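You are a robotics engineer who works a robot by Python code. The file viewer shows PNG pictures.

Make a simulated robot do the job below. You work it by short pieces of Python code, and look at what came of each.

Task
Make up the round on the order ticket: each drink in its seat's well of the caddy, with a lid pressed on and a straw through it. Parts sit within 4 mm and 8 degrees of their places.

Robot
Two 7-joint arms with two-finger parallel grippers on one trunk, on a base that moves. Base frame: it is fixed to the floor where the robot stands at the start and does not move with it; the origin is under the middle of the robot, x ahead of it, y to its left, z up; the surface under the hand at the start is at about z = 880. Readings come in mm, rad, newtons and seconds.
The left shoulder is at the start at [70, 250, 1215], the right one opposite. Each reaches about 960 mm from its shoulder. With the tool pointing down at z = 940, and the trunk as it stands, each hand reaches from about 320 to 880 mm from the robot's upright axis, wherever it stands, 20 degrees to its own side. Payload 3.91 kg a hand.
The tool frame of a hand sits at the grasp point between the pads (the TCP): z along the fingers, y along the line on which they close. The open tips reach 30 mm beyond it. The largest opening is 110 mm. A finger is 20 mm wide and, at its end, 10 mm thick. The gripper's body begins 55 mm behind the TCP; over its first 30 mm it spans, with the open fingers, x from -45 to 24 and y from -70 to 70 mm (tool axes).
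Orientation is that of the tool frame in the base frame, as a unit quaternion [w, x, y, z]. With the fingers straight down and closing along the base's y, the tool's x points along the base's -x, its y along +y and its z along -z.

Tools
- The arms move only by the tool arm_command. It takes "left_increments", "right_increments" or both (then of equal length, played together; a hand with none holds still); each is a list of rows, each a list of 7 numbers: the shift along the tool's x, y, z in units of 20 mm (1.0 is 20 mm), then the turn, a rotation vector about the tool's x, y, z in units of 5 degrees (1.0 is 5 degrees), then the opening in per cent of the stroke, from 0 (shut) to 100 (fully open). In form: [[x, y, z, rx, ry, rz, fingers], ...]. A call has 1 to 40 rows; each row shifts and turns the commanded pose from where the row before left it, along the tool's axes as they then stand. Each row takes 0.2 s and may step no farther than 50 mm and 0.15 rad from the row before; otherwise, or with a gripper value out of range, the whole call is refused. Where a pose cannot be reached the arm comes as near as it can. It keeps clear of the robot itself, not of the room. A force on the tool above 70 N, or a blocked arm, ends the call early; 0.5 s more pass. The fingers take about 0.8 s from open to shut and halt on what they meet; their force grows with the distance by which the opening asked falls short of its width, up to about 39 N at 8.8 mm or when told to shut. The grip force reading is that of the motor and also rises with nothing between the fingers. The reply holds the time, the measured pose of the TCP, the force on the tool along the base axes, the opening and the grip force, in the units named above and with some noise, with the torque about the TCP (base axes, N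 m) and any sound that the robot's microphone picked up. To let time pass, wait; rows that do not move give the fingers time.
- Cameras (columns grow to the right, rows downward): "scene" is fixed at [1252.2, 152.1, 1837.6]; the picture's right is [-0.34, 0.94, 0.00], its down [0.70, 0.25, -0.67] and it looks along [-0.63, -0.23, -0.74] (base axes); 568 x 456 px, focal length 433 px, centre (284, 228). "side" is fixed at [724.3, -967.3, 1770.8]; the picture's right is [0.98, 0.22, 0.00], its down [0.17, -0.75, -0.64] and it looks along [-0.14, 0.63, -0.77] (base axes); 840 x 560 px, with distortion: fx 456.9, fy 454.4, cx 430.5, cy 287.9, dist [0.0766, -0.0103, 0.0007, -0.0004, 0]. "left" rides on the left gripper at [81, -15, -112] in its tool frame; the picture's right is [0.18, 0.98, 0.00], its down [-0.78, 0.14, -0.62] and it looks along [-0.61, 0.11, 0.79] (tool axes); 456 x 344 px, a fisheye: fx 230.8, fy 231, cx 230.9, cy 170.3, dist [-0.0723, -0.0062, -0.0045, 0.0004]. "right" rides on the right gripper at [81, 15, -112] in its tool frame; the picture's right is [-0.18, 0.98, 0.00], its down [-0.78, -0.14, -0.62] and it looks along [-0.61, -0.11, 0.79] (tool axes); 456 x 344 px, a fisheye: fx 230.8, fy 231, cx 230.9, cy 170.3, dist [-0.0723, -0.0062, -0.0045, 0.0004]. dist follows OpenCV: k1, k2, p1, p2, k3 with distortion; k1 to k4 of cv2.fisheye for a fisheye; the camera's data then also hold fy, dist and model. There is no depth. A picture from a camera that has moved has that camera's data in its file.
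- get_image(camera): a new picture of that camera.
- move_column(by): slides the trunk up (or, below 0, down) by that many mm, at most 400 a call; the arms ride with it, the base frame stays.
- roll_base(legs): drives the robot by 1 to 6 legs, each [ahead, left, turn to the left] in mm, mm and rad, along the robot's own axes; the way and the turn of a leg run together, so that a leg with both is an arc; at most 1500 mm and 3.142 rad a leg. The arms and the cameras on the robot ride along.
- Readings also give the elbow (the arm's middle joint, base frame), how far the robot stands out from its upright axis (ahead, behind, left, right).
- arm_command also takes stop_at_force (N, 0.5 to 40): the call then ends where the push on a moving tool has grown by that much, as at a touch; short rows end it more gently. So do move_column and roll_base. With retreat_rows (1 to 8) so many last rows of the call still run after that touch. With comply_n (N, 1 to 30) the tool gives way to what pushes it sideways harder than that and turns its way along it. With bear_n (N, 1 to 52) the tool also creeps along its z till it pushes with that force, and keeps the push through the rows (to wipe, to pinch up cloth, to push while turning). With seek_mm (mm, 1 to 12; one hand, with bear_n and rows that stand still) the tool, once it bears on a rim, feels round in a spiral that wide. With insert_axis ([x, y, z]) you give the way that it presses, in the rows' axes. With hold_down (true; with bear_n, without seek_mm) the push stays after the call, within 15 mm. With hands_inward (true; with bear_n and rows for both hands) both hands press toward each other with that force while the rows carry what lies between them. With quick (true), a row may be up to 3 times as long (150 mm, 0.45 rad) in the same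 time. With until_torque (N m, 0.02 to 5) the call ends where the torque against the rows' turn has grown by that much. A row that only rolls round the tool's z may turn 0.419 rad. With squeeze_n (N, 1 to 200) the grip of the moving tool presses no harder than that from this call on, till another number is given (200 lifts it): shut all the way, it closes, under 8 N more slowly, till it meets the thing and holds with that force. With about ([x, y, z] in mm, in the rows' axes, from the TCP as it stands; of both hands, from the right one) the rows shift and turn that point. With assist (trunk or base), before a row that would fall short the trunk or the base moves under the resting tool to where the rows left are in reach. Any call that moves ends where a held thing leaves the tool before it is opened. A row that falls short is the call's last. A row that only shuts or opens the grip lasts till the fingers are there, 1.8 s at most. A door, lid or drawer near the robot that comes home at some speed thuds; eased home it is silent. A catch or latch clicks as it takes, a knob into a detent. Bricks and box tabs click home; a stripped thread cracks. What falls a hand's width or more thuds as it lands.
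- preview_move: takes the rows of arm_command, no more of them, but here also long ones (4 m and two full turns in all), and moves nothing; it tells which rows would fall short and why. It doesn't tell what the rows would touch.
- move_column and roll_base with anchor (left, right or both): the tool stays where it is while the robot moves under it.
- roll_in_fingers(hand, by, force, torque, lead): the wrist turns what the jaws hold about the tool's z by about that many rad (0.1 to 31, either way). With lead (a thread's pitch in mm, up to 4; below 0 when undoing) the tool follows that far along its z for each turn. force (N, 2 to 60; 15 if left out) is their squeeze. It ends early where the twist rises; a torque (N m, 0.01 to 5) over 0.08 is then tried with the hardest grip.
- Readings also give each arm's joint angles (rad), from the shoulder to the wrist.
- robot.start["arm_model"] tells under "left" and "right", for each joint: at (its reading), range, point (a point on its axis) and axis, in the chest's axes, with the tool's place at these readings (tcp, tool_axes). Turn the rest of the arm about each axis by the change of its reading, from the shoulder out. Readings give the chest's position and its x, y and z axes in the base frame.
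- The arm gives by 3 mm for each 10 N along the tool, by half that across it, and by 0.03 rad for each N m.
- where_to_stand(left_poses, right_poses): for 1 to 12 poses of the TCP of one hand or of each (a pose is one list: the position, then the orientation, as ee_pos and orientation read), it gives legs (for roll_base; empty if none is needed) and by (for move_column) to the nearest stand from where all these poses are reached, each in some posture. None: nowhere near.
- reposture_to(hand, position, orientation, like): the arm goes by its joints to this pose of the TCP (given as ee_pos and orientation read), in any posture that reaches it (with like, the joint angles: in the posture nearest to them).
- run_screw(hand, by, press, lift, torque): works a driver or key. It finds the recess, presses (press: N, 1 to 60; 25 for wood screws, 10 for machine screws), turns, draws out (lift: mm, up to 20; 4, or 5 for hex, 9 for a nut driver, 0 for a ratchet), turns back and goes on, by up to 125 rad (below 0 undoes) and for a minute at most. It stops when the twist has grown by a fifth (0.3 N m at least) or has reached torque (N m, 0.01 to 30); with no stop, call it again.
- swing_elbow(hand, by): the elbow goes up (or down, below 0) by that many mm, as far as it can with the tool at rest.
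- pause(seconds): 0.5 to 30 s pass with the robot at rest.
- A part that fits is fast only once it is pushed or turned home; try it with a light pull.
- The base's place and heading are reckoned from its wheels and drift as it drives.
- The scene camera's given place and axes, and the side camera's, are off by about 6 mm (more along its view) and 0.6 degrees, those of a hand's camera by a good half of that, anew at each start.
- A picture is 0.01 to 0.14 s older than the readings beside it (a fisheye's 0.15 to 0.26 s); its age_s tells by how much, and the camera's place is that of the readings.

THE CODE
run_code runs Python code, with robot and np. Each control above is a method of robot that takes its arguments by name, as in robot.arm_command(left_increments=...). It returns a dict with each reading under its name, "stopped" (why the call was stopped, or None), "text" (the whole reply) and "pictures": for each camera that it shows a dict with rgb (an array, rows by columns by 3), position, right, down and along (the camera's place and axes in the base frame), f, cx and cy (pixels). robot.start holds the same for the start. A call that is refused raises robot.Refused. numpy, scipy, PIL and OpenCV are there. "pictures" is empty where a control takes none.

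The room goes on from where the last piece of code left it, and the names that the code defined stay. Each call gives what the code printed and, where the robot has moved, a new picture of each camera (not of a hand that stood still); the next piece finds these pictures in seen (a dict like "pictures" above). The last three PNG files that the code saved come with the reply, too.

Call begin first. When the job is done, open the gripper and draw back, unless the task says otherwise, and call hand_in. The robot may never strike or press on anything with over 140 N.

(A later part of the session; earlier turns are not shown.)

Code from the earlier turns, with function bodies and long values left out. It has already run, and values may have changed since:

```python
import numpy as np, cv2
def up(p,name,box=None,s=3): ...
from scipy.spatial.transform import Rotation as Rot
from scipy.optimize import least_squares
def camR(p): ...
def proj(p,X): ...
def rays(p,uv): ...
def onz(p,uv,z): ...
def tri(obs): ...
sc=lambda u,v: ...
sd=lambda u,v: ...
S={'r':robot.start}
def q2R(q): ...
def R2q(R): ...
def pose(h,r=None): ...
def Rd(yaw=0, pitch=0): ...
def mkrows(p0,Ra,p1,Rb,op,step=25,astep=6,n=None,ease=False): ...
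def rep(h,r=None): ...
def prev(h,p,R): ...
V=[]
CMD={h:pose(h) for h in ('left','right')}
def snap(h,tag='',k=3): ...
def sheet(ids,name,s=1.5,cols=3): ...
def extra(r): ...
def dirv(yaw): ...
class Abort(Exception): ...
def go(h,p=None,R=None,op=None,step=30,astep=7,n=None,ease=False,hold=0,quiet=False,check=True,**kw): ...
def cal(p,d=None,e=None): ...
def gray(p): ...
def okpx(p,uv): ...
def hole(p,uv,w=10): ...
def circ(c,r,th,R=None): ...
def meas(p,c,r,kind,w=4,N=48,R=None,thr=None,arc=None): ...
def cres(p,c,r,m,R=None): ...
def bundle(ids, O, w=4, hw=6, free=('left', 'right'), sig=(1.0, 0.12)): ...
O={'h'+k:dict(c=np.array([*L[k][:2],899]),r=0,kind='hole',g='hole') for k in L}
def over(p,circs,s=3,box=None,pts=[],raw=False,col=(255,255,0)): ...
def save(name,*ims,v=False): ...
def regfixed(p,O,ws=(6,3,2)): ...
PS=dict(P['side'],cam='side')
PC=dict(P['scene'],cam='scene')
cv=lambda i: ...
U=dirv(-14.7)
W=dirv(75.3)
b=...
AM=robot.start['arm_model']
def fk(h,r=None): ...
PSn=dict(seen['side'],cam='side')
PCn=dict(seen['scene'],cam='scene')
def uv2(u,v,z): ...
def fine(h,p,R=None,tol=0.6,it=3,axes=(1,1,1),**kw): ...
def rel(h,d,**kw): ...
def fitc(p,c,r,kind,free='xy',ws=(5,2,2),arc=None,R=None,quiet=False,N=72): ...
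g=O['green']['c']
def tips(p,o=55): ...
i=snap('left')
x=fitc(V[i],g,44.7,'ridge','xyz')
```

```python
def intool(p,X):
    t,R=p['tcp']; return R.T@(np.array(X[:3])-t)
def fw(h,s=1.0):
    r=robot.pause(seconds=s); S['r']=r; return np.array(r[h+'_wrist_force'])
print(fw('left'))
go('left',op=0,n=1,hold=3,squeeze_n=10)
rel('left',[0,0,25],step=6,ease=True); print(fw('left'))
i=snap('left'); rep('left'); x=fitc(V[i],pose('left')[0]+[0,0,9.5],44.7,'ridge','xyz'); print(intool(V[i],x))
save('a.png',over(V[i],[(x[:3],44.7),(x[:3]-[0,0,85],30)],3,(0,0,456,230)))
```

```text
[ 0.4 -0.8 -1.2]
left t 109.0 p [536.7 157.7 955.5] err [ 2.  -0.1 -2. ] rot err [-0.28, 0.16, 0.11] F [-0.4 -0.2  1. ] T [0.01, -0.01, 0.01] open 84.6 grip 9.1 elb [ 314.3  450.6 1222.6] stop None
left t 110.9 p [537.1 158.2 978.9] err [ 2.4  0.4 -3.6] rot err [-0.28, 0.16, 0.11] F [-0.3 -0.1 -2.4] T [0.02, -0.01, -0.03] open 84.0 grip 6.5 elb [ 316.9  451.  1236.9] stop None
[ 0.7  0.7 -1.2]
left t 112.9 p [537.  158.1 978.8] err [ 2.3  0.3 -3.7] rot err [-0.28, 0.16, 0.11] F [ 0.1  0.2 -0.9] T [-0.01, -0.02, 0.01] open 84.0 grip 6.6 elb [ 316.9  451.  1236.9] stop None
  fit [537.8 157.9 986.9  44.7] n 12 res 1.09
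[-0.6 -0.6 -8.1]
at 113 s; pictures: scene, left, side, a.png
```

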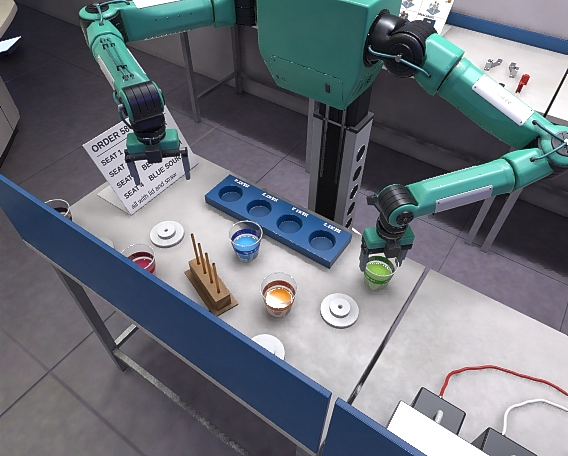

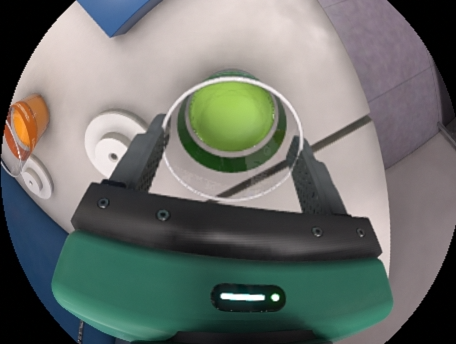

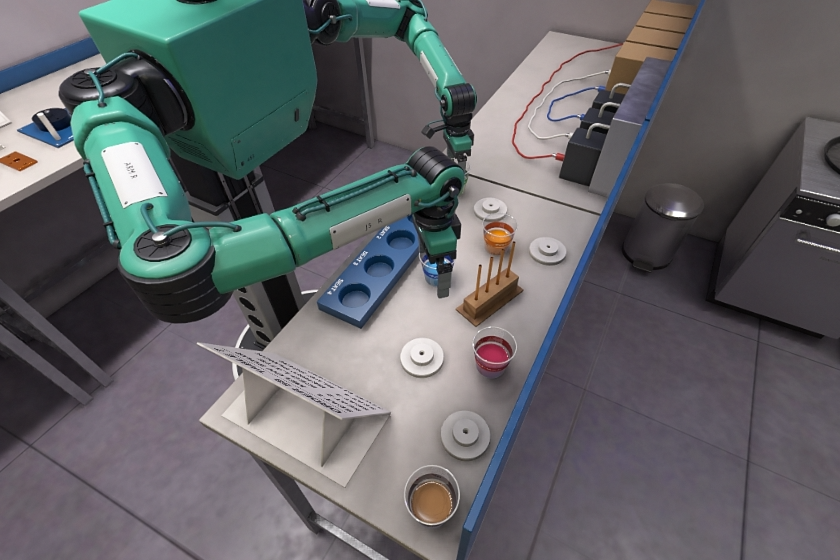

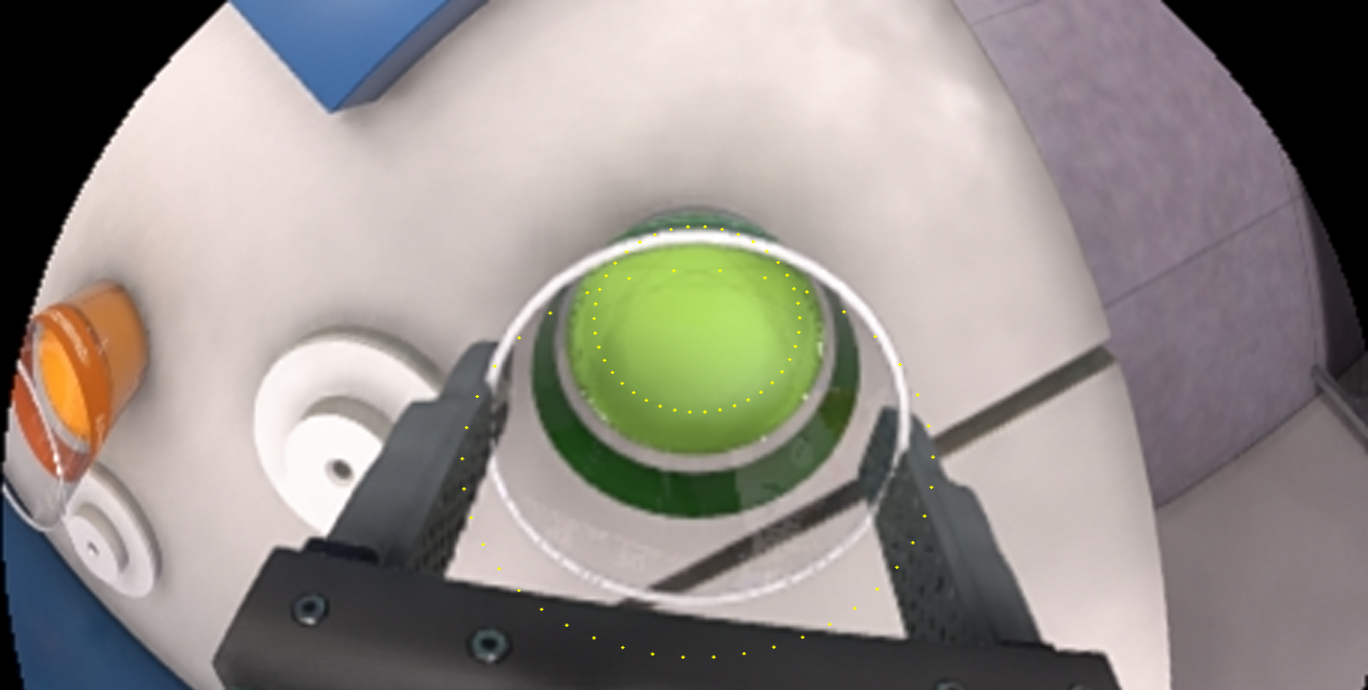

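```python
x=fitc(V[i],g+[0,0,2],44.7,'ridge','xyz',ws=(10,6,3,2)); print(intool(V[i],x))
save('a.png',over(V[i],[(x[:3],44.7),(x[:3]-[0,0,85],30)],4,(120,40,340,220),pts=tips(V[i],42)))
print(S['r']['text'])
PCn=dict(seen['scene'],cam='scene'); save('b.png',over(PCn,[(x[:3],44.7),([x[0],x[1],880.5],30)],8,(340,220,420,310)))
```

```text
fit [538.3 157.7 967.8  44.7] n 63 res 0.32
[-0.9 -0.9 11. ]
clock: 112.9
left_ee_pos: [537.0, 158.1, 978.8]
left_orientation: [0.001, -0.256, 0.967, -0.001]
left_wrist_force: [0.1, 0.2, -0.9]
left_mean force: [-0.04, 0.3, -0.98]
left_torque: [-0.01, -0.02, 0.01]
left_opening: 84.0
left_grip_force: 6.6
left_joint angles: [0.061, 1.285, -0.471, 2.175, -2.046, 1.414, -1.637]
left_elbow: [316.9, 451.0, 1236.9]
right_ee_pos: [599.2, -399.3, 1150.7]
right_orientation: [-0.002, -0.262, 0.965, -0.001]
right_wrist_force: [-0.1, 0.4, -0.3]
right_mean force: [0.32, -0.11, -0.16]
right_torque: [0.03, 0.02, 0.03]
right_opening: 110.0
right_grip_force: 0.1
right_joint angles: [1.555, 0.559, -1.587, 1.707, 1.553, -1.55, 0.351]
right_elbow: [345.2, -671.0, 1350.7]
trunk travel left (down, up): [-790.0, 150.0]
robot x, y, heading: [59.7, -130.5, -0.27]
stands out: [651.0, 290.0, 716.0, 513.0]
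chest position: [62.3, -131.2, 1357.4]
chest axes: [[0.964, -0.2658, -0.0033], [0.2658, 0.964, -0.0011], [0.0035, 0.0002, 1.0]]
at 113 s; pictures: a.png, b.png
```

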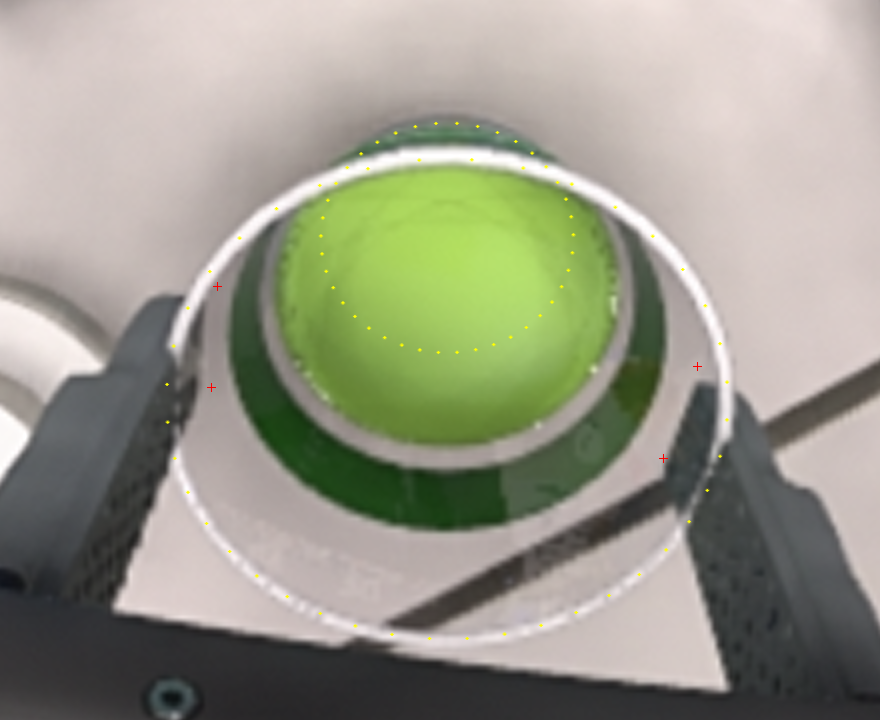

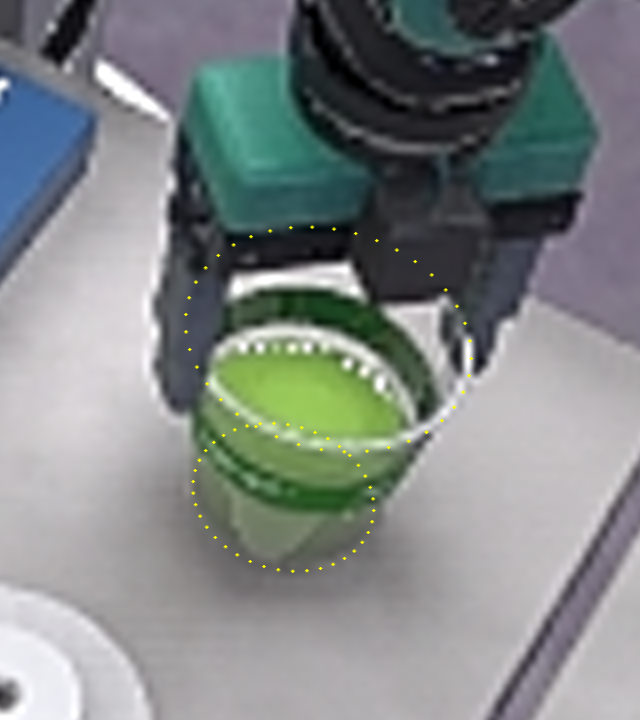

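```python
def fit5(p,c,r,kind,ws=(5,3,2,2),arc=None,N=90,quiet=False):
    q=cal(p,e=p.get('e')); gray(p); q['g']=p['g']; x=np.array([*c[:3],0,0],float)
    RR=lambda x:Rot.from_rotvec(np.radians([x[3],x[4],0])).as_matrix()
    for w in ws:
        m=meas(q,x[:3],r,kind,w,N=N,arc=arc,R=RR(x))
        s=least_squares(lambda y:cres(q,y[:3],r,m,RR(y)),x,loss='cauchy',f_scale=0.4); x=s.x
    if not quiet: print('  fit5',x,'n',len(m),'res',round(float(np.median(abs(s.fun))),2))
    return x
for j in (25,26): fit5(V[j],[537,158,965],44.7,'ridge')
fit5(V[i],x,44.7,'ridge')
for k in range(2):
    r=robot.pause(seconds=3); print(r['left_mean force'],r['left_grip_force'],r['left_opening'])
j=snap('left'); fit5(V[j],x,44.7,'ridge')
```

```text
fit5 [537.  159.  964.6  -0.1   0.1] n 90 res 0.06
  fit5 [537.2 157.9 964.5   0.3  -0.5] n 46 res 0.17
  fit5 [538.3 157.9 966.7   0.8  -1.9] n 80 res 0.13
[-0.11, -0.02, -1.29] 6.8 84.0
[-0.03, 0.01, -1.41] 6.7 84.0
  fit5 [538.3 157.9 966.7   0.8  -1.9] n 80 res 0.13
at 120 s; pictures: scene, side
```

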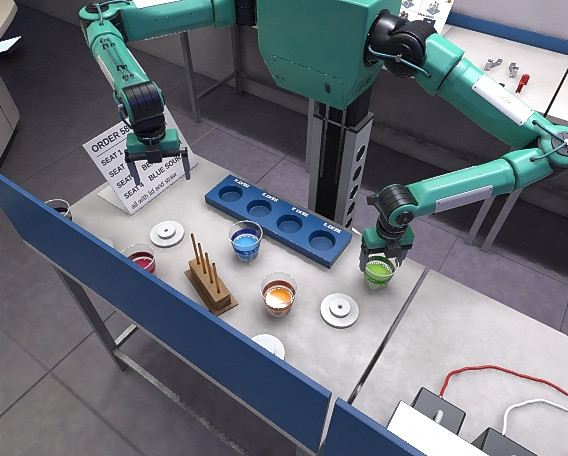

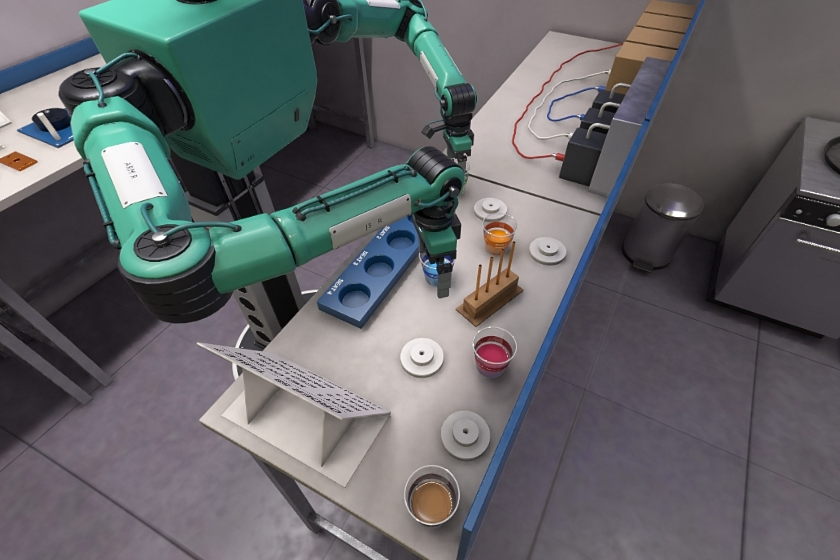

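```python
rel('left',[0,0,-3],n=3,hold=1)
go('left',op=100,n=1,hold=3)
rel('left',[0,0,-16],n=4); 
i=snap('left'); x=fit5(V[i],[537.5,158,964.6],44.7,'ridge')
fine('left',[x[0],x[1],960],Rd(30))
go('left',op=0,n=1,hold=4,squeeze_n=20)
i=snap('left'); x=fit5(V[i],x,44.7,'ridge'); print(intool(V[i],x))
rel('left',[0,0,12],step=3,ease=True)
i=snap('left'); rep('left'); x=fit5(V[i],x[:3]+[0,0,8],44.7,'ridge',ws=(12,8,4,2,2)); print(intool(V[i],x),S['r']['left_mean force'])
save('a.png',over(V[i],[(x[:3],44.7),(x[:3]-[0,0,85],30)],4,(120,40,340,220)))
```

```text
left t 120.8 p [537.6 158.9 976.8] err [ 2.9  1.1 -2.7] rot err [-0.28, 0.16, 0.11] F [-0.9  1.1 -1.2] T [0.0, 0.03, -0.02] open 84.0 grip 7.3 elb [ 316.4  454.7 1239.6] stop None
left t 122.0 p [537.1 158.9 976.7] err [ 2.4  1.1 -2.8] rot err [-0.31, 0.27, 0.11] F [ 1.  -1.2  0.5] T [0.0, -0.04, 0.0] open 110.1 grip 0.1 elb [ 316.4  454.7 1239.6] stop None
left t 123.4 p [535.9 158.8 961.5] err [ 1.2  1.  -2. ] rot err [-0.31, 0.27, 0.11] F [ 0.4 -0.4  0.5] T [0.0, 0.02, 0.0] open 110.1 grip 0.1 elb [ 314.5  449.3 1223.8] stop None
  fit5 [535.3 157.8 965.3   0.5  -0.7] n 54 res 0.18
fine left at [535.3 157.8 960.2] off [-0.  -0.   0.2] tilt [0.36, -0.02] F [-0.5  0.2 -0.2]
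left t 128.6 p [535.7 157.6 959.7] err [ 2.5  0.6 -1. ] rot err [-0.09, 0.33, 0.16] F [ 0.1 -0.1  0.4] T [0.04, 0.0, -0.01] open 81.7 grip 18.7 elb [ 313.8  449.6 1222.1] stop None
  fit5 [536.5 160.1 961.9   1.7  -4. ] n 52 res 0.34
[-2.   1.7 -2.2]
left t 131.3 p [534.  156.5 971.1] err [ 0.8 -0.5 -1.6] rot err [-0.2, 0.3, 0.16] F [-0.1 -1.  -2.1] T [0.01, 0.03, 0.01] open 81.7 grip 18.7 elb [ 314.5  452.1 1227.6] stop None
left t 132.3 p [534.1 156.6 971. ] err [ 0.9 -0.4 -1.7] rot err [-0.2, 0.3, 0.16] F [ 0.2  0.4 -1.1] T [0.0, 0.05, -0.02] open 81.7 grip 18.4 elb [ 314.5  452.1 1227.6] stop None
  fit5 [537.4 159.  972.6   1.3  -3.7] n 52 res 0.31
[-4.1  0.4 -1.6] [0.22, 0.39, -1.4]
at 132 s; pictures: scene, left, side, a.png
```

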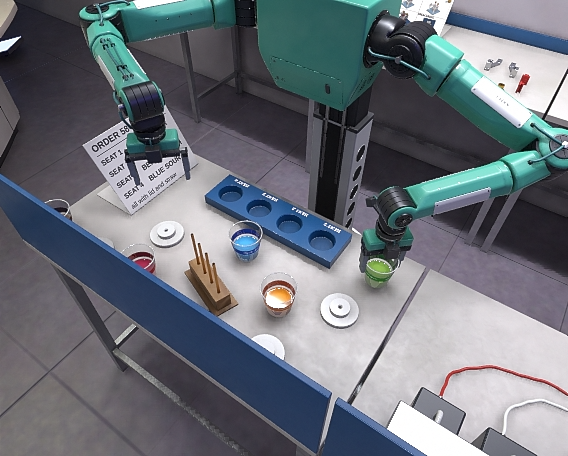

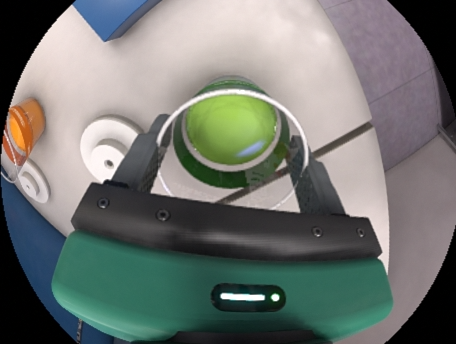

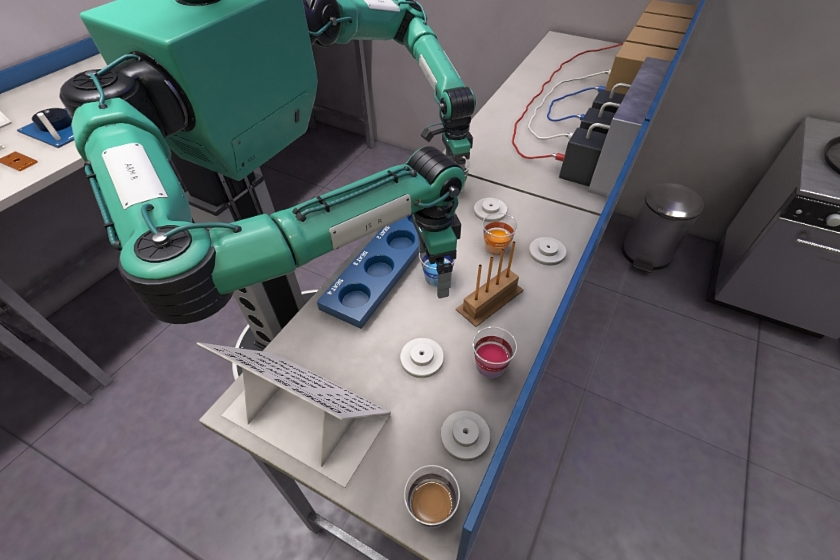

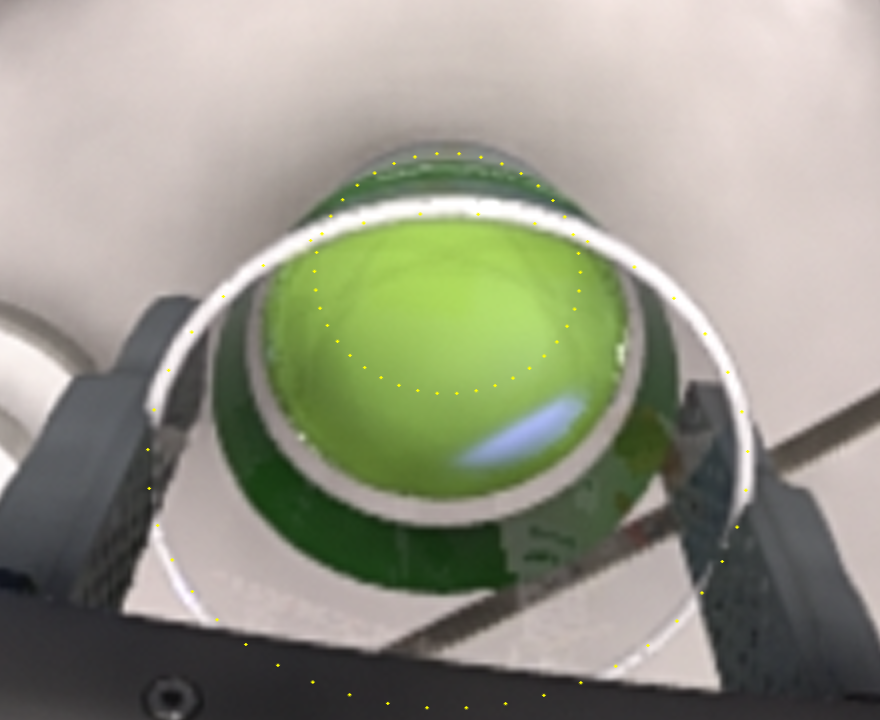

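```python
def fitell(p,c,a=44.7,b=44.7,ws=(6,3,2,2),quiet=False):
    q=cal(p); gray(p); q['g']=p['g']; t,Rt=p['tcp']; ex=np.array([*Rt[:2,0],0]); ex/=np.linalg.norm(ex); ey=np.cross([0,0,1],ex)
    M=lambda x:np.stack([ex*x[3],ey*x[4],[0,0,1]],1)
    x=np.array([*c[:3],a,b])
    for w in ws:
        m=meas(q,x[:3],1,'ridge',w,N=90,R=M(x))
        s=least_squares(lambda y:np.append(cres(q,y[:3],1,m,M(y)),(y[3]+y[4]-89.4)*3),x,loss='cauchy',f_scale=0.4); x=s.x
    if not quiet: print('  ell',x,'n',len(m),'res',round(float(np.median(abs(s.fun))),2),'in tool',intool(p,x))
    return x
fitell(V[26],[537,158,965]); fitell(V[27],[537,158,967]); fitell(V[i-2],[536,158,965]); fitell(V[i-1],[536,158,965]); x=fitell(V[i],[535,158,975])
PCn=dict(seen['scene'],cam='scene'); save('b.png',over(PCn,[(x[:3],44.7),(x[:3]-[0,0,84.5],30)],8,(340,220,420,310)),over(PC,[(g,44.7),(g-[0,0,85],30)],8,(340,220,420,310)))
```

```text
ell [537.3 157.9 964.7  44.8  44.6] n 48 res 0.2 in tool [-0.7  0.1 -9.4]
  ell [538.3 157.6 968.   45.2  44.2] n 80 res 0.12 in tool [-0.8 -1.  10.8]
  ell [535.1 157.5 966.3  45.3  44.1] n 54 res 0.27 in tool [ 1.3 -0.8 -4.8]
  ell [536.2 159.1 965.   46.3  43.1] n 52 res 0.39 in tool [-1.3  1.  -5.3]
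  ell [537.2 158.  975.4  46.2  43.2] n 52 res 0.36 in tool [-3.4 -0.3 -4.4]
at 132 s; pictures: b.png
```

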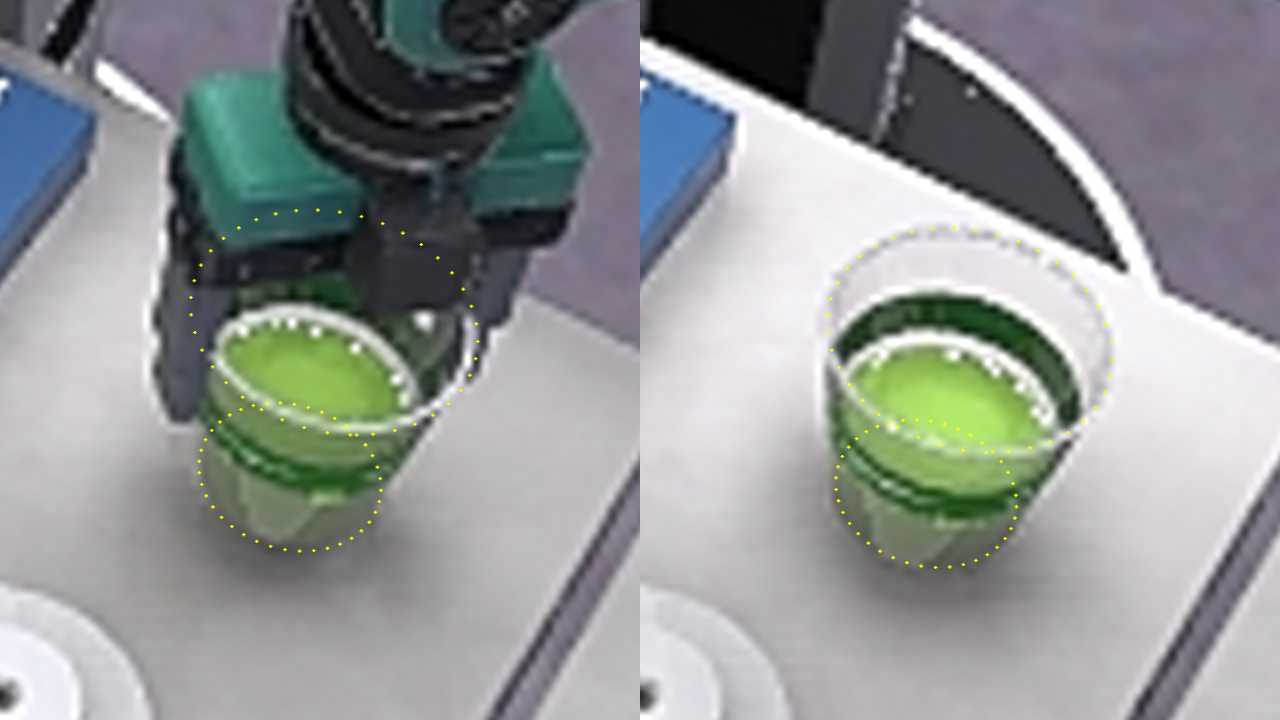

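```python
CT={}
for h in CMD:
    vs=[p for p in V if p['cam']==h]
    t=np.array([p['tcp'][1].T@(p['position']-p['tcp'][0]) for p in vs]); Rm=Rot.from_matrix([p['tcp'][1].T@camR(p).T for p in vs]).mean().as_matrix()
    CT[h]=(t.mean(0),Rm); print(h,t.mean(0),t.std(0))
def tcpof(p):
    t,Rm=CT[p['cam']]; R=camR(p).T@Rm.T; return p['position']-R@t,R
def intool(p,X):
    t,R=tcpof(p); return R.T@(np.array(X[:3])-t)
print(intool(V[i],x))
w=O['w1']['c']
go('left',[CMD['left'][0][0],CMD['left'][0][1],1025],step=12,ease=True)
go('left',[w[0]-2,w[1]-1,1025],step=16,ease=True)
fine('left',[w[0]-1,w[1],1005],Rd(30)) if False else None
rel('left',[0,0,-18],step=8,ease=True)
i=snap('left'); x=fitell(V[i],pose('left')[0]+[2,1,5],46,43.3); print('well',w)
fitc(V[i],O['w2']['c'],38.7,'up')
save('a.png',over(V[i],[(x[:3],44.7),(x[:3]-[0,0,85],30),(w,38.7),(O['w2']['c'],38.7)],3,(0,0,456,230)))
```

```text
left [  80.5  -14.8 -111.7] [1.1 0.7 0.8]
right [  81.2   15.1 -112.1] [0.9 0.8 1.1]
[-2.6 -0.  -4.9]
left t 134.8 p [ 533.9  157.8 1023.1] err [ 0.7  0.8 -1.9] rot err [-0.2, 0.3, 0.16] F [-0.4  0.4 -1.1] T [0.0, 0.0, -0.03] open 81.7 grip 19.0 elb [ 322.2  458.2 1261.6] stop None
left t 138.9 p [ 474.6  -16.3 1023.5] err [ 2.2 -2.3 -1.5] rot err [-0.2, 0.3, 0.16] F [ 0.1 -0.9 -1.6] T [0.0, -0.01, -0.03] open 81.7 grip 18.2 elb [ 421.2  344.4 1144.3] stop None
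left t 140.0 p [ 473.7  -14.5 1005.3] err [ 1.3 -0.5 -1.7] rot err [-0.2, 0.3, 0.16] F [ 0.   0.2 -0.7] T [-0.01, -0.03, -0.01] open 81.5 grip 18.2 elb [ 413.   349.  1140.1] stop None
  ell [ 476.6  -13.1 1009.5   45.9   43.5] n 48 res 0.28 in tool [-2.3  0.3 -5. ]
well [474.4 -13.  912.8]
  fit [ 447.1 -118.2  912.8   38.7] n 45 res 0.16
at 141 s; pictures: scene, left, side, a.png
```

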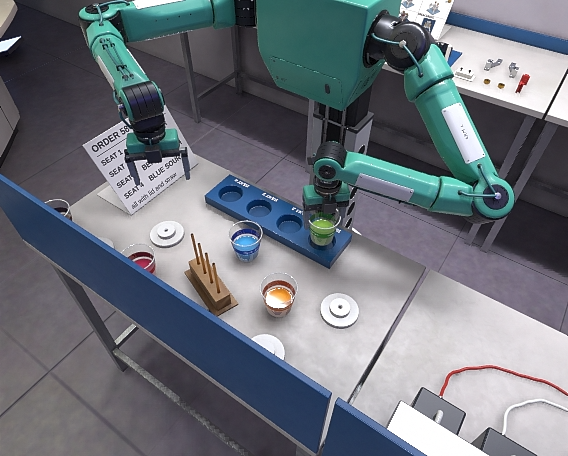

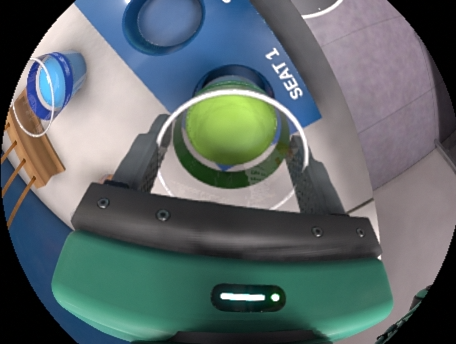

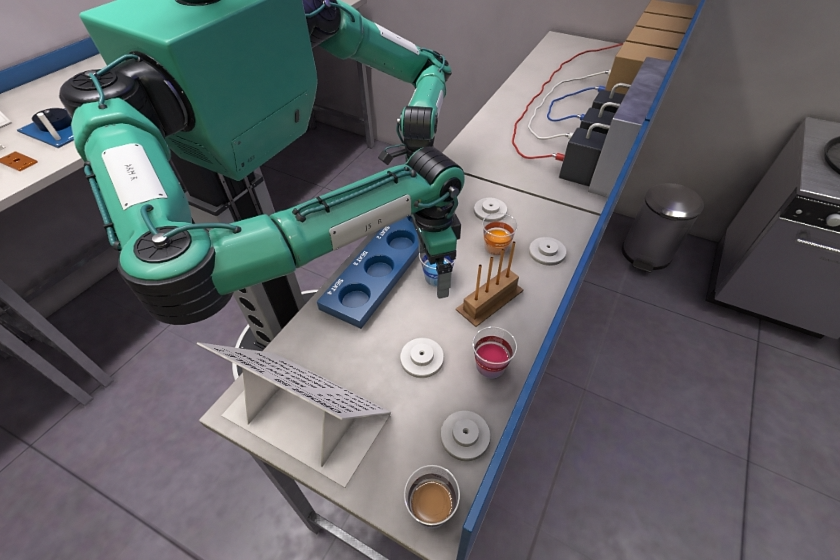

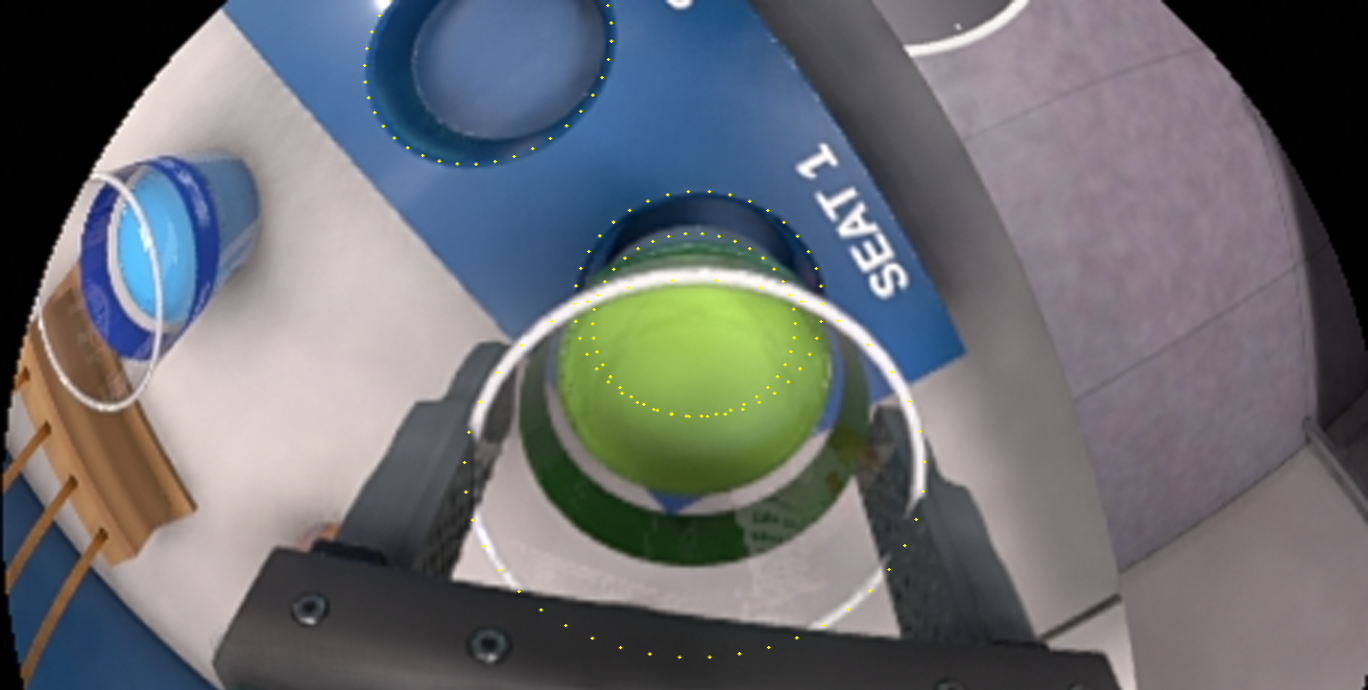

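```python
rel('left',[-0.3,1.5,-30],step=5,stop_at_force=3)
c0=CMD['left']
r=rel('left',[0,0,-14],step=1,stop_at_force=2.5)
i=snap('left'); rep('left'); print(S['r']['left_mean force']); x=fitell(V[i],pose('left')[0]+[2,1,5],46,43.3)
```

```text
left t 142.8 p [474.4 -14.  974.1] err [ 2.3 -1.5 -2.9] rot err [-0.2, 0.3, 0.16] F [-0.4  0.2  0. ] T [0.01, 0.01, 0.0] open 81.5 grip 18.4 elb [ 405.6  350.  1134.1] stop None
left t 145.4 p [473.9 -13.1 966.8] err [ 1.8 -0.6  3.8] rot err [-0.2, 0.3, 0.16] F [-0.7  0.7  0.6] T [-0.01, 0.01, 0.01] open 81.5 grip 18.0 elb [ 399.8  351.  1134. ] stop stopped in row 10 (left hand): the force on the tool changed by as much as was asked; the commanded pose now lies on the row's line, as far along as the tool got
  >> stopped in row 10 (left hand): the force on the tool changed by as much as was asked; the commanded pose now lies on the row's line, as far along as the tool got
left t 146.4 p [474.  -13.1 966.8] err [0.1 0.  0. ] rot err [0.08, 0.14, -0.0] F [ 0.6  0.9 -0.5] T [0.06, 0.0, -0.03] open 81.5 grip 17.7 elb [ 399.8  351.  1134. ] stop None
[-0.41, 0.33, -0.85]
  ell [475.7 -11.3 971.4  46.1  43.3] n 51 res 0.3 in tool [-2.4  0.2 -5.2]
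at 146 s; pictures: scene, left, side
```

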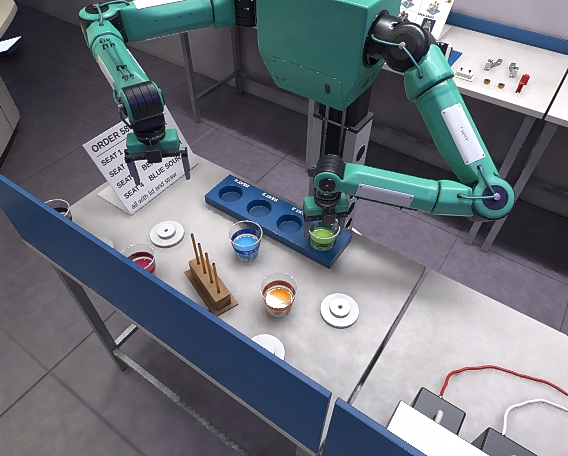

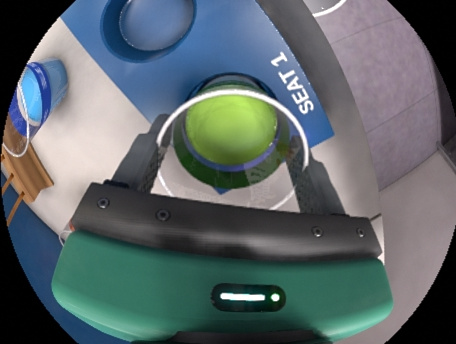

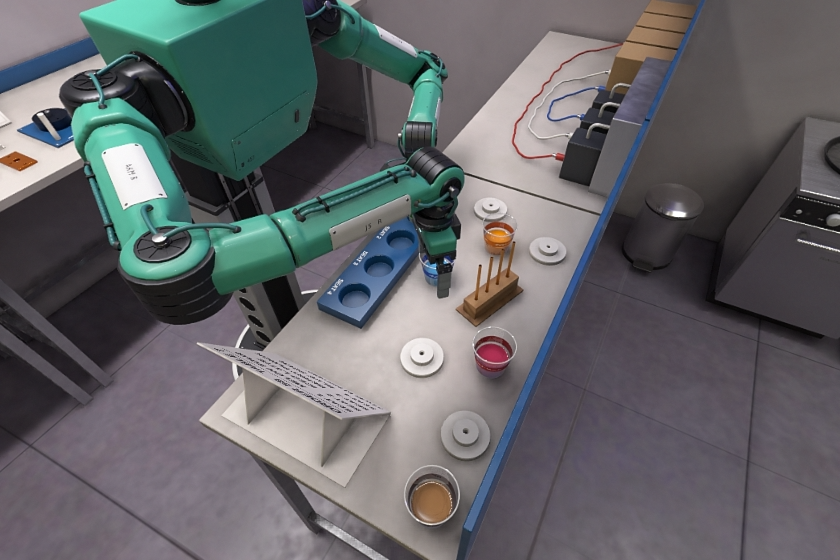

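```python
rel('left',[0,0,-1.5],n=2,hold=2); print(S['r'].get('left_mean force'))
go('left',op=100,n=1,hold=3)
rel('left',[0,0,75],step=12,ease=True)
i=snap('left'); x=fitc(V[i],w+[0,0,58.5],44.7,'ridge','xyz'); fitell(V[i],x); fit5(V[i],x,44.7,'ridge'); fitc(V[i],O['w2']['c'],38.7,'up')
save('a.png',over(V[i],[(x[:3],44.7),(w,38.7),(O['w2']['c'],38.7)],3,(0,0,456,230)))
```

```text
left t 147.3 p [473.9 -13.1 966.8] err [0.  0.  1.5] rot err [0.0, 0.0, 0.0] F [-0.6  1.2  2. ] T [0.03, 0.05, 0.01] open 81.5 grip 17.9 elb [ 399.8  351.  1134. ] stop None
[-0.45, 0.66, 2.66]
left t 148.5 p [473.2 -13.8 965.7] err [-0.7 -0.7  0.4] rot err [0.14, -0.08, -0.0] F [ 1.  -0.1  0.6] T [0.01, -0.02, -0.02] open 109.5 grip 0.1 elb [ 399.4  349.  1130. ] stop None
left t 150.9 p [ 476.   -12.2 1042.2] err [2.1 0.9 1.9] rot err [0.06, -0.22, 0.0] F [0.2 0.4 0.3] T [0.04, -0.03, 0.0] open 109.5 grip 0.1 elb [ 430.1  348.2 1162.6] stop None
  fit [473.4 -12.4 972.9  44.7] n 72 res 0.26
  ell [473.3 -12.5 973.1  45.1  44.3] n 90 res 0.07 in tool [-1.5  0.8 68.8]
  fit5 [473.4 -12.2 971.5   0.9  -2.3] n 90 res 0.07
  fit [ 444.8 -120.   912.8   38.7] n 45 res 0.21
at 152 s; pictures: scene, left, side, a.png
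```

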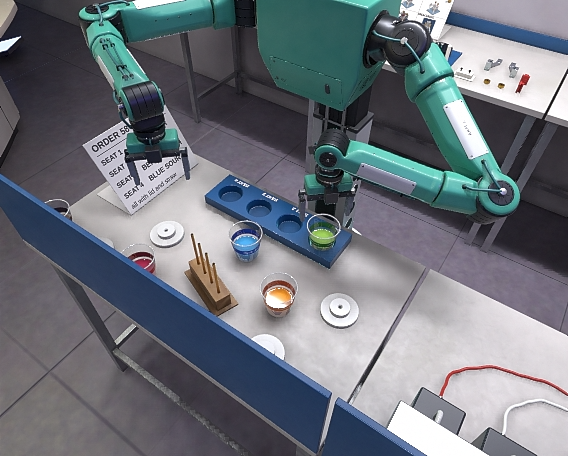

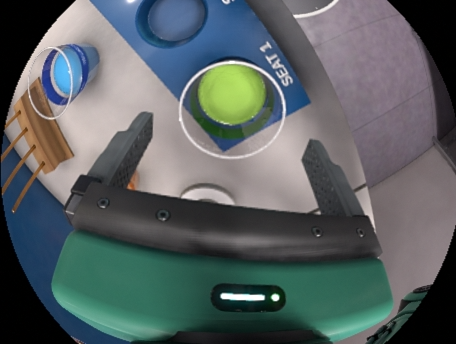

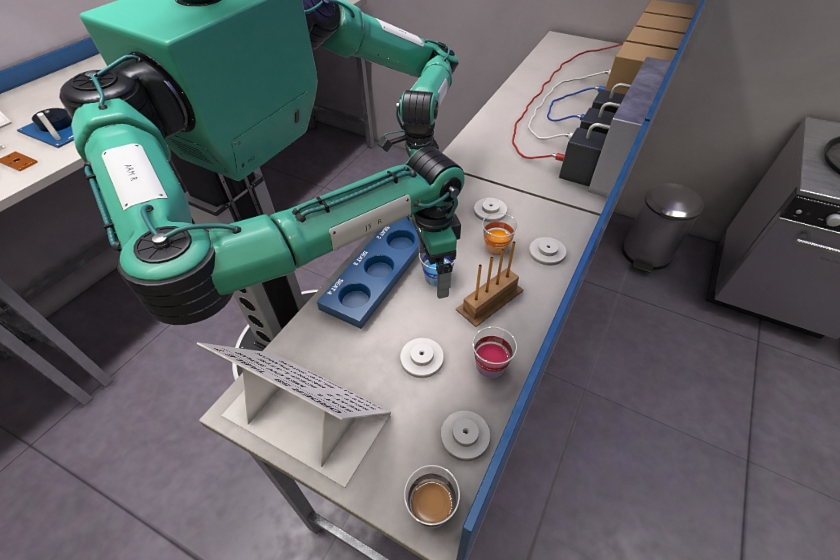

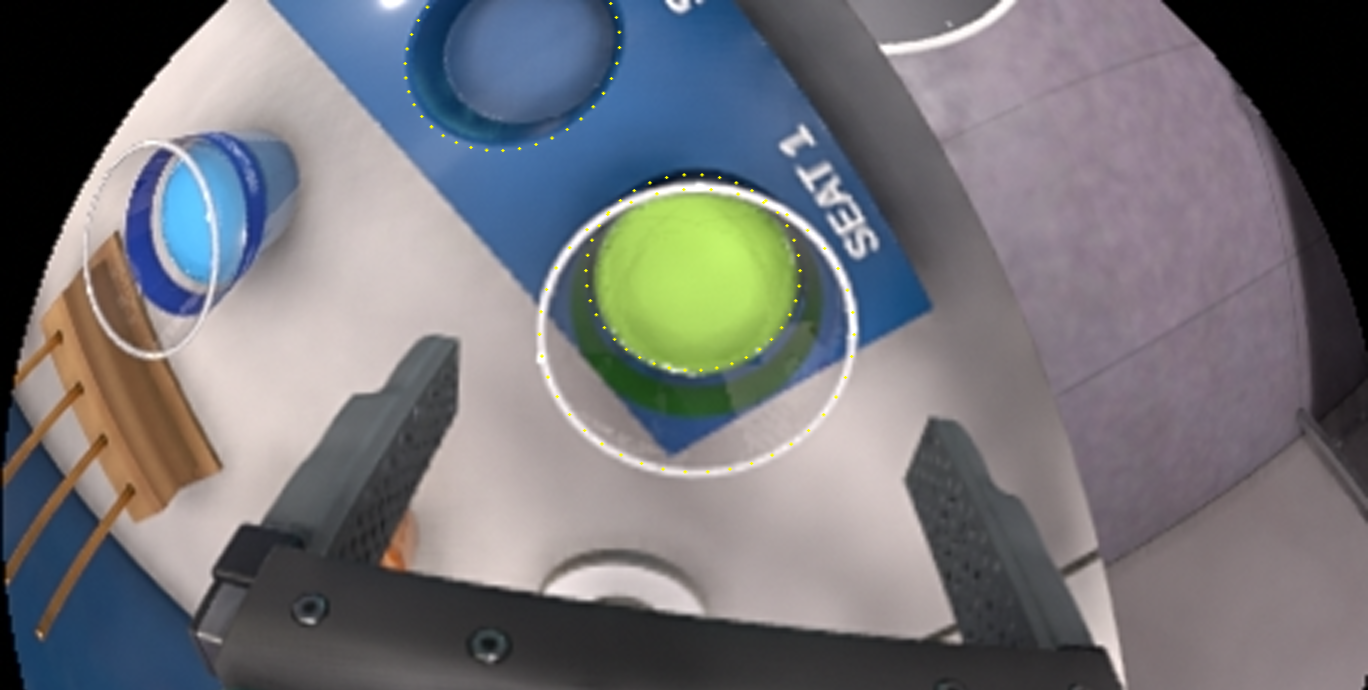

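```python
go('left',[500,40,1120],quiet=True); go('left',[580,200,1150],quiet=True)
def cup_approach(h,k,yaw,zg=962):
    c=O[k]['c']; R=Rd(yaw)
    go(h,[c[0],c[1],1030],R,op=100); fine(h,[c[0],c[1],1030],R,tol=1.2,it=1)
    i=snap(h); x=fitc(V[i],c,44.7,'ridge','xyz'); d=x[:2]-tcpof(V[i])[0][:2]; print('offset',d)
    if np.linalg.norm(x[:3]-c)>4: raise Abort('cup not where expected')
    r=rel(h,[d[0],d[1],zg-tcpof(V[i])[0][2]],step=10,stop_at_force=4)
    if r['stopped']: raise Abort('touched')
    i=snap(h); x=fitell(V[i],c); t=tcpof(V[i])[0]; d=np.array([*(x[:2]-t[:2]),zg-t[2]])
    if np.linalg.norm(d)>0.8: rel(h,d,n=1,hold=1,quiet=True)
    return i
def cup_grip(h,k,N):
    go(h,op=0,n=1,hold=4,squeeze_n=N)
    i=snap(h); x0=fitell(V[i],O[k]['c'],45.5,44); a=intool(V[i],x0)
    rel(h,[0,0,12],step=3,ease=True,quiet=True)
    i=snap(h); rep(h); x=fitell(V[i],x0[:3]+[0,0,9],x0[3],x0[4],ws=(12,8,4,2,2)); b=intool(V[i],x); print('slip',b-a,S['r'][h+'_mean force'])
    return i,b
b=O['blue']['c']
go('right',[b[0],b[1],1130],Rd(30),quiet=True)
cup_approach('right','blue',30); i,inh=cup_grip('right','blue',14)
```

```text
right t 158.2 p [ 565.2 -204.5 1030.1] err [-1.1 -0.6  0.1] rot err [-0.2, 0.3, 0.49] F [ 0.8 -0.2  0. ] T [0.0, 0.02, 0.02] open 110.0 grip 0.1 elb [ 423.  -545.4 1279.4] stop None
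fine right at [ 566.8 -205.4 1029.7] off [ 0.5 -1.5 -0.3] tilt [0.22, 0.06] F [ 0.2  0.1 -0.4]
  fit [ 565.5 -203.8  965.8   44.7] n 72 res 0.07
offset [0.1 1.2]
right t 163.2 p [ 565.7 -201.6  962.5] err [-1.9  0.5  0.7] rot err [-0.17, 0.19, 0.4] F [-0.2 -0.5  0.5] T [0.02, 0.01, 0.01] open 110.0 grip 0.0 elb [ 417.9 -529.3 1245.9] stop None
  ell [ 566.  -203.9  966.7   44.9   44.5] n 51 res 0.1 in tool [ 1.  -2.1 -3.6]
right t 167.7 p [ 565.3 -203.2  961.4] err [-2.4  1.2  0.8] rot err [-0.17, 0.19, 0.4] F [ 0.1 -1.3 -0.6] T [-0.05, 0.02, -0.02] open 84.6 grip 11.3 elb [ 416.4 -535.6 1244.2] stop None
  ell [ 567.4 -203.2  964.3   45.6   43.8] n 53 res 0.21 in tool [-2.   0.4 -2.3]
right t 171.4 p [ 563.8 -204.6  973.2] err [-3.9 -0.2  0.6] rot err [-0.2, 0.3, 0.4] F [ 0.8 -0.4 -0.7] T [-0.01, 0.0, 0.03] open 84.5 grip 11.4 elb [ 413.8 -537.7 1249.6] stop None
  ell [ 565.6 -202.4  976.7   45.6   43.8] n 53 res 0.2 in tool [-1.9  0.3 -2.4]
slip [ 0.1 -0.  -0.1] [-0.22, 0.09, -1.19]
at 171 s; pictures: scene, right, left, side
```

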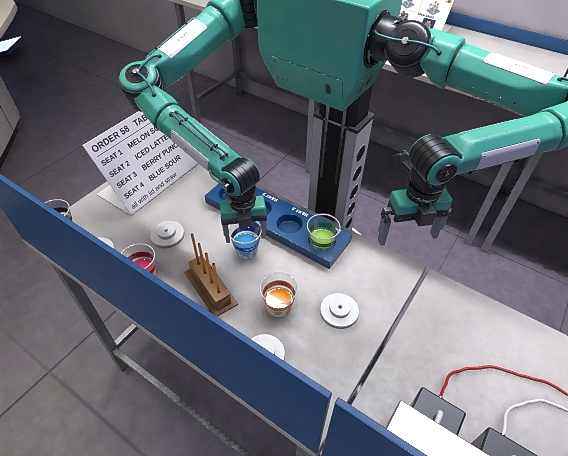

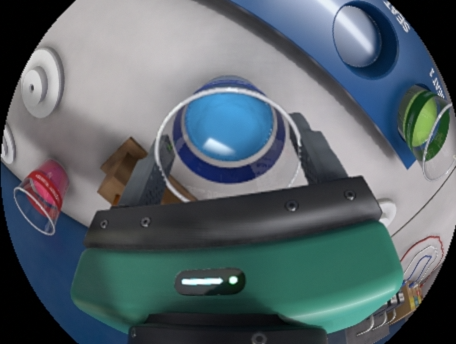

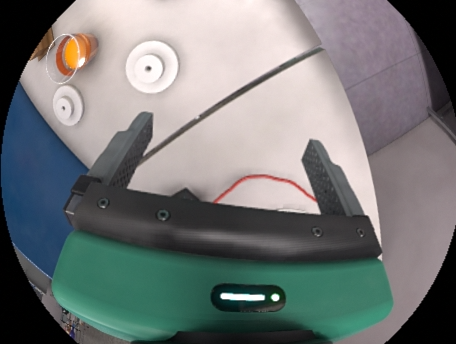

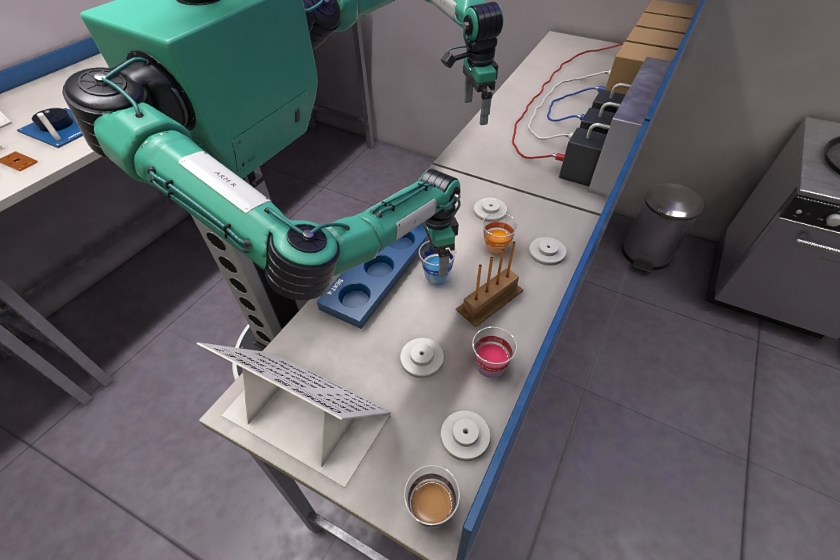

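```python
TK=np.array([[525.5,-705,1093],[234.3,-628,1091],[263,-514,882],[554.5,-591,882]])
tkp=np.array([(TK[0]*(1-a)+TK[1]*a)*(1-b)+(TK[3]*(1-a)+TK[2]*a)*b for a in np.linspace(0,1,25) for b in np.linspace(0,1,15)])
def clear(h='right'):
    q=fk(h); out=[]
    for a,b,ra,rb in((q[1],q[3],65,70),(q[3],q[5],70,48),(q[5],q[7],48,48)):
        s=np.linspace(0,1,20)[:,None]; A=a+(b-a)*s
        out.append((np.linalg.norm(A[:,None]-tkp[None],axis=2).min(1)-(ra+(rb-ra)*s[:,0])).min())
    return np.array(out)
def legs(h,p,R=None,leg=70,step=16,minc=60,**kw):
    p0,Ra=CMD[h]; p=np.array(p,float); R=Ra if R is None else R; rv=Rot.from_matrix(Ra.T@R).as_rotvec()
    n=int(np.ceil(max(np.linalg.norm(p-p0)/leg,np.degrees(np.linalg.norm(rv))/30,1)))
    for k in range(1,n+1):
        go(h,p0+(p-p0)*k/n,Ra@Rot.from_rotvec(rv*k/n).as_matrix(),step=step,astep=5,ease=True,quiet=True,**kw)
        if h=='right':
            c=clear(); print('  leg',k,pose(h)[0],'elb',np.array(S['r']['right_elbow']),'clear',c,'open',S['r']['right_opening'])
            if c[:2].min()<minc: raise Abort('elbow near the ticket')
print(robot.preview_move(right_increments=[[0,0,-1,0,0,0,0]]))
w=O['w4']['c']
legs('right',[*CMD['right'][0][:2],1020],step=12)
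legs('right',[w[0],w[1],1020])
print(S['r']['right_joint angles'])
```

```text
{'stopped': None, 'text': 'every row is in reach', 'every row is in reach': '', 'pictures': {}}
  leg 1 [ 564.4 -203.8 1019.8] elb [ 421.2 -544.3 1278.1] clear [158.9 158.9 354.6] open 84.5
  leg 1 [ 518.7 -236.  1022.4] elb [ 402.3 -583.8 1277.2] clear [135.3 135.3 316.3] open 84.5
  leg 2 [ 476.7 -267.3 1020.8] elb [ 376.  -621.  1280.2] clear [123.8 123.8 276.5] open 84.5
  leg 3 [ 432.1 -302.1 1021.6] elb [ 348.1 -656.4 1279.5] clear [118.3 117.3 239.3] open 84.5
  leg 4 [ 387.4 -333.2 1021.7] elb [ 314.2 -687.6 1281.5] clear [124.2 113.6 200.6] open 84.5
[1.356, 0.634, -1.824, 2.272, 1.187, -1.398, 0.904]
at 179 s; pictures: scene, right, side
```

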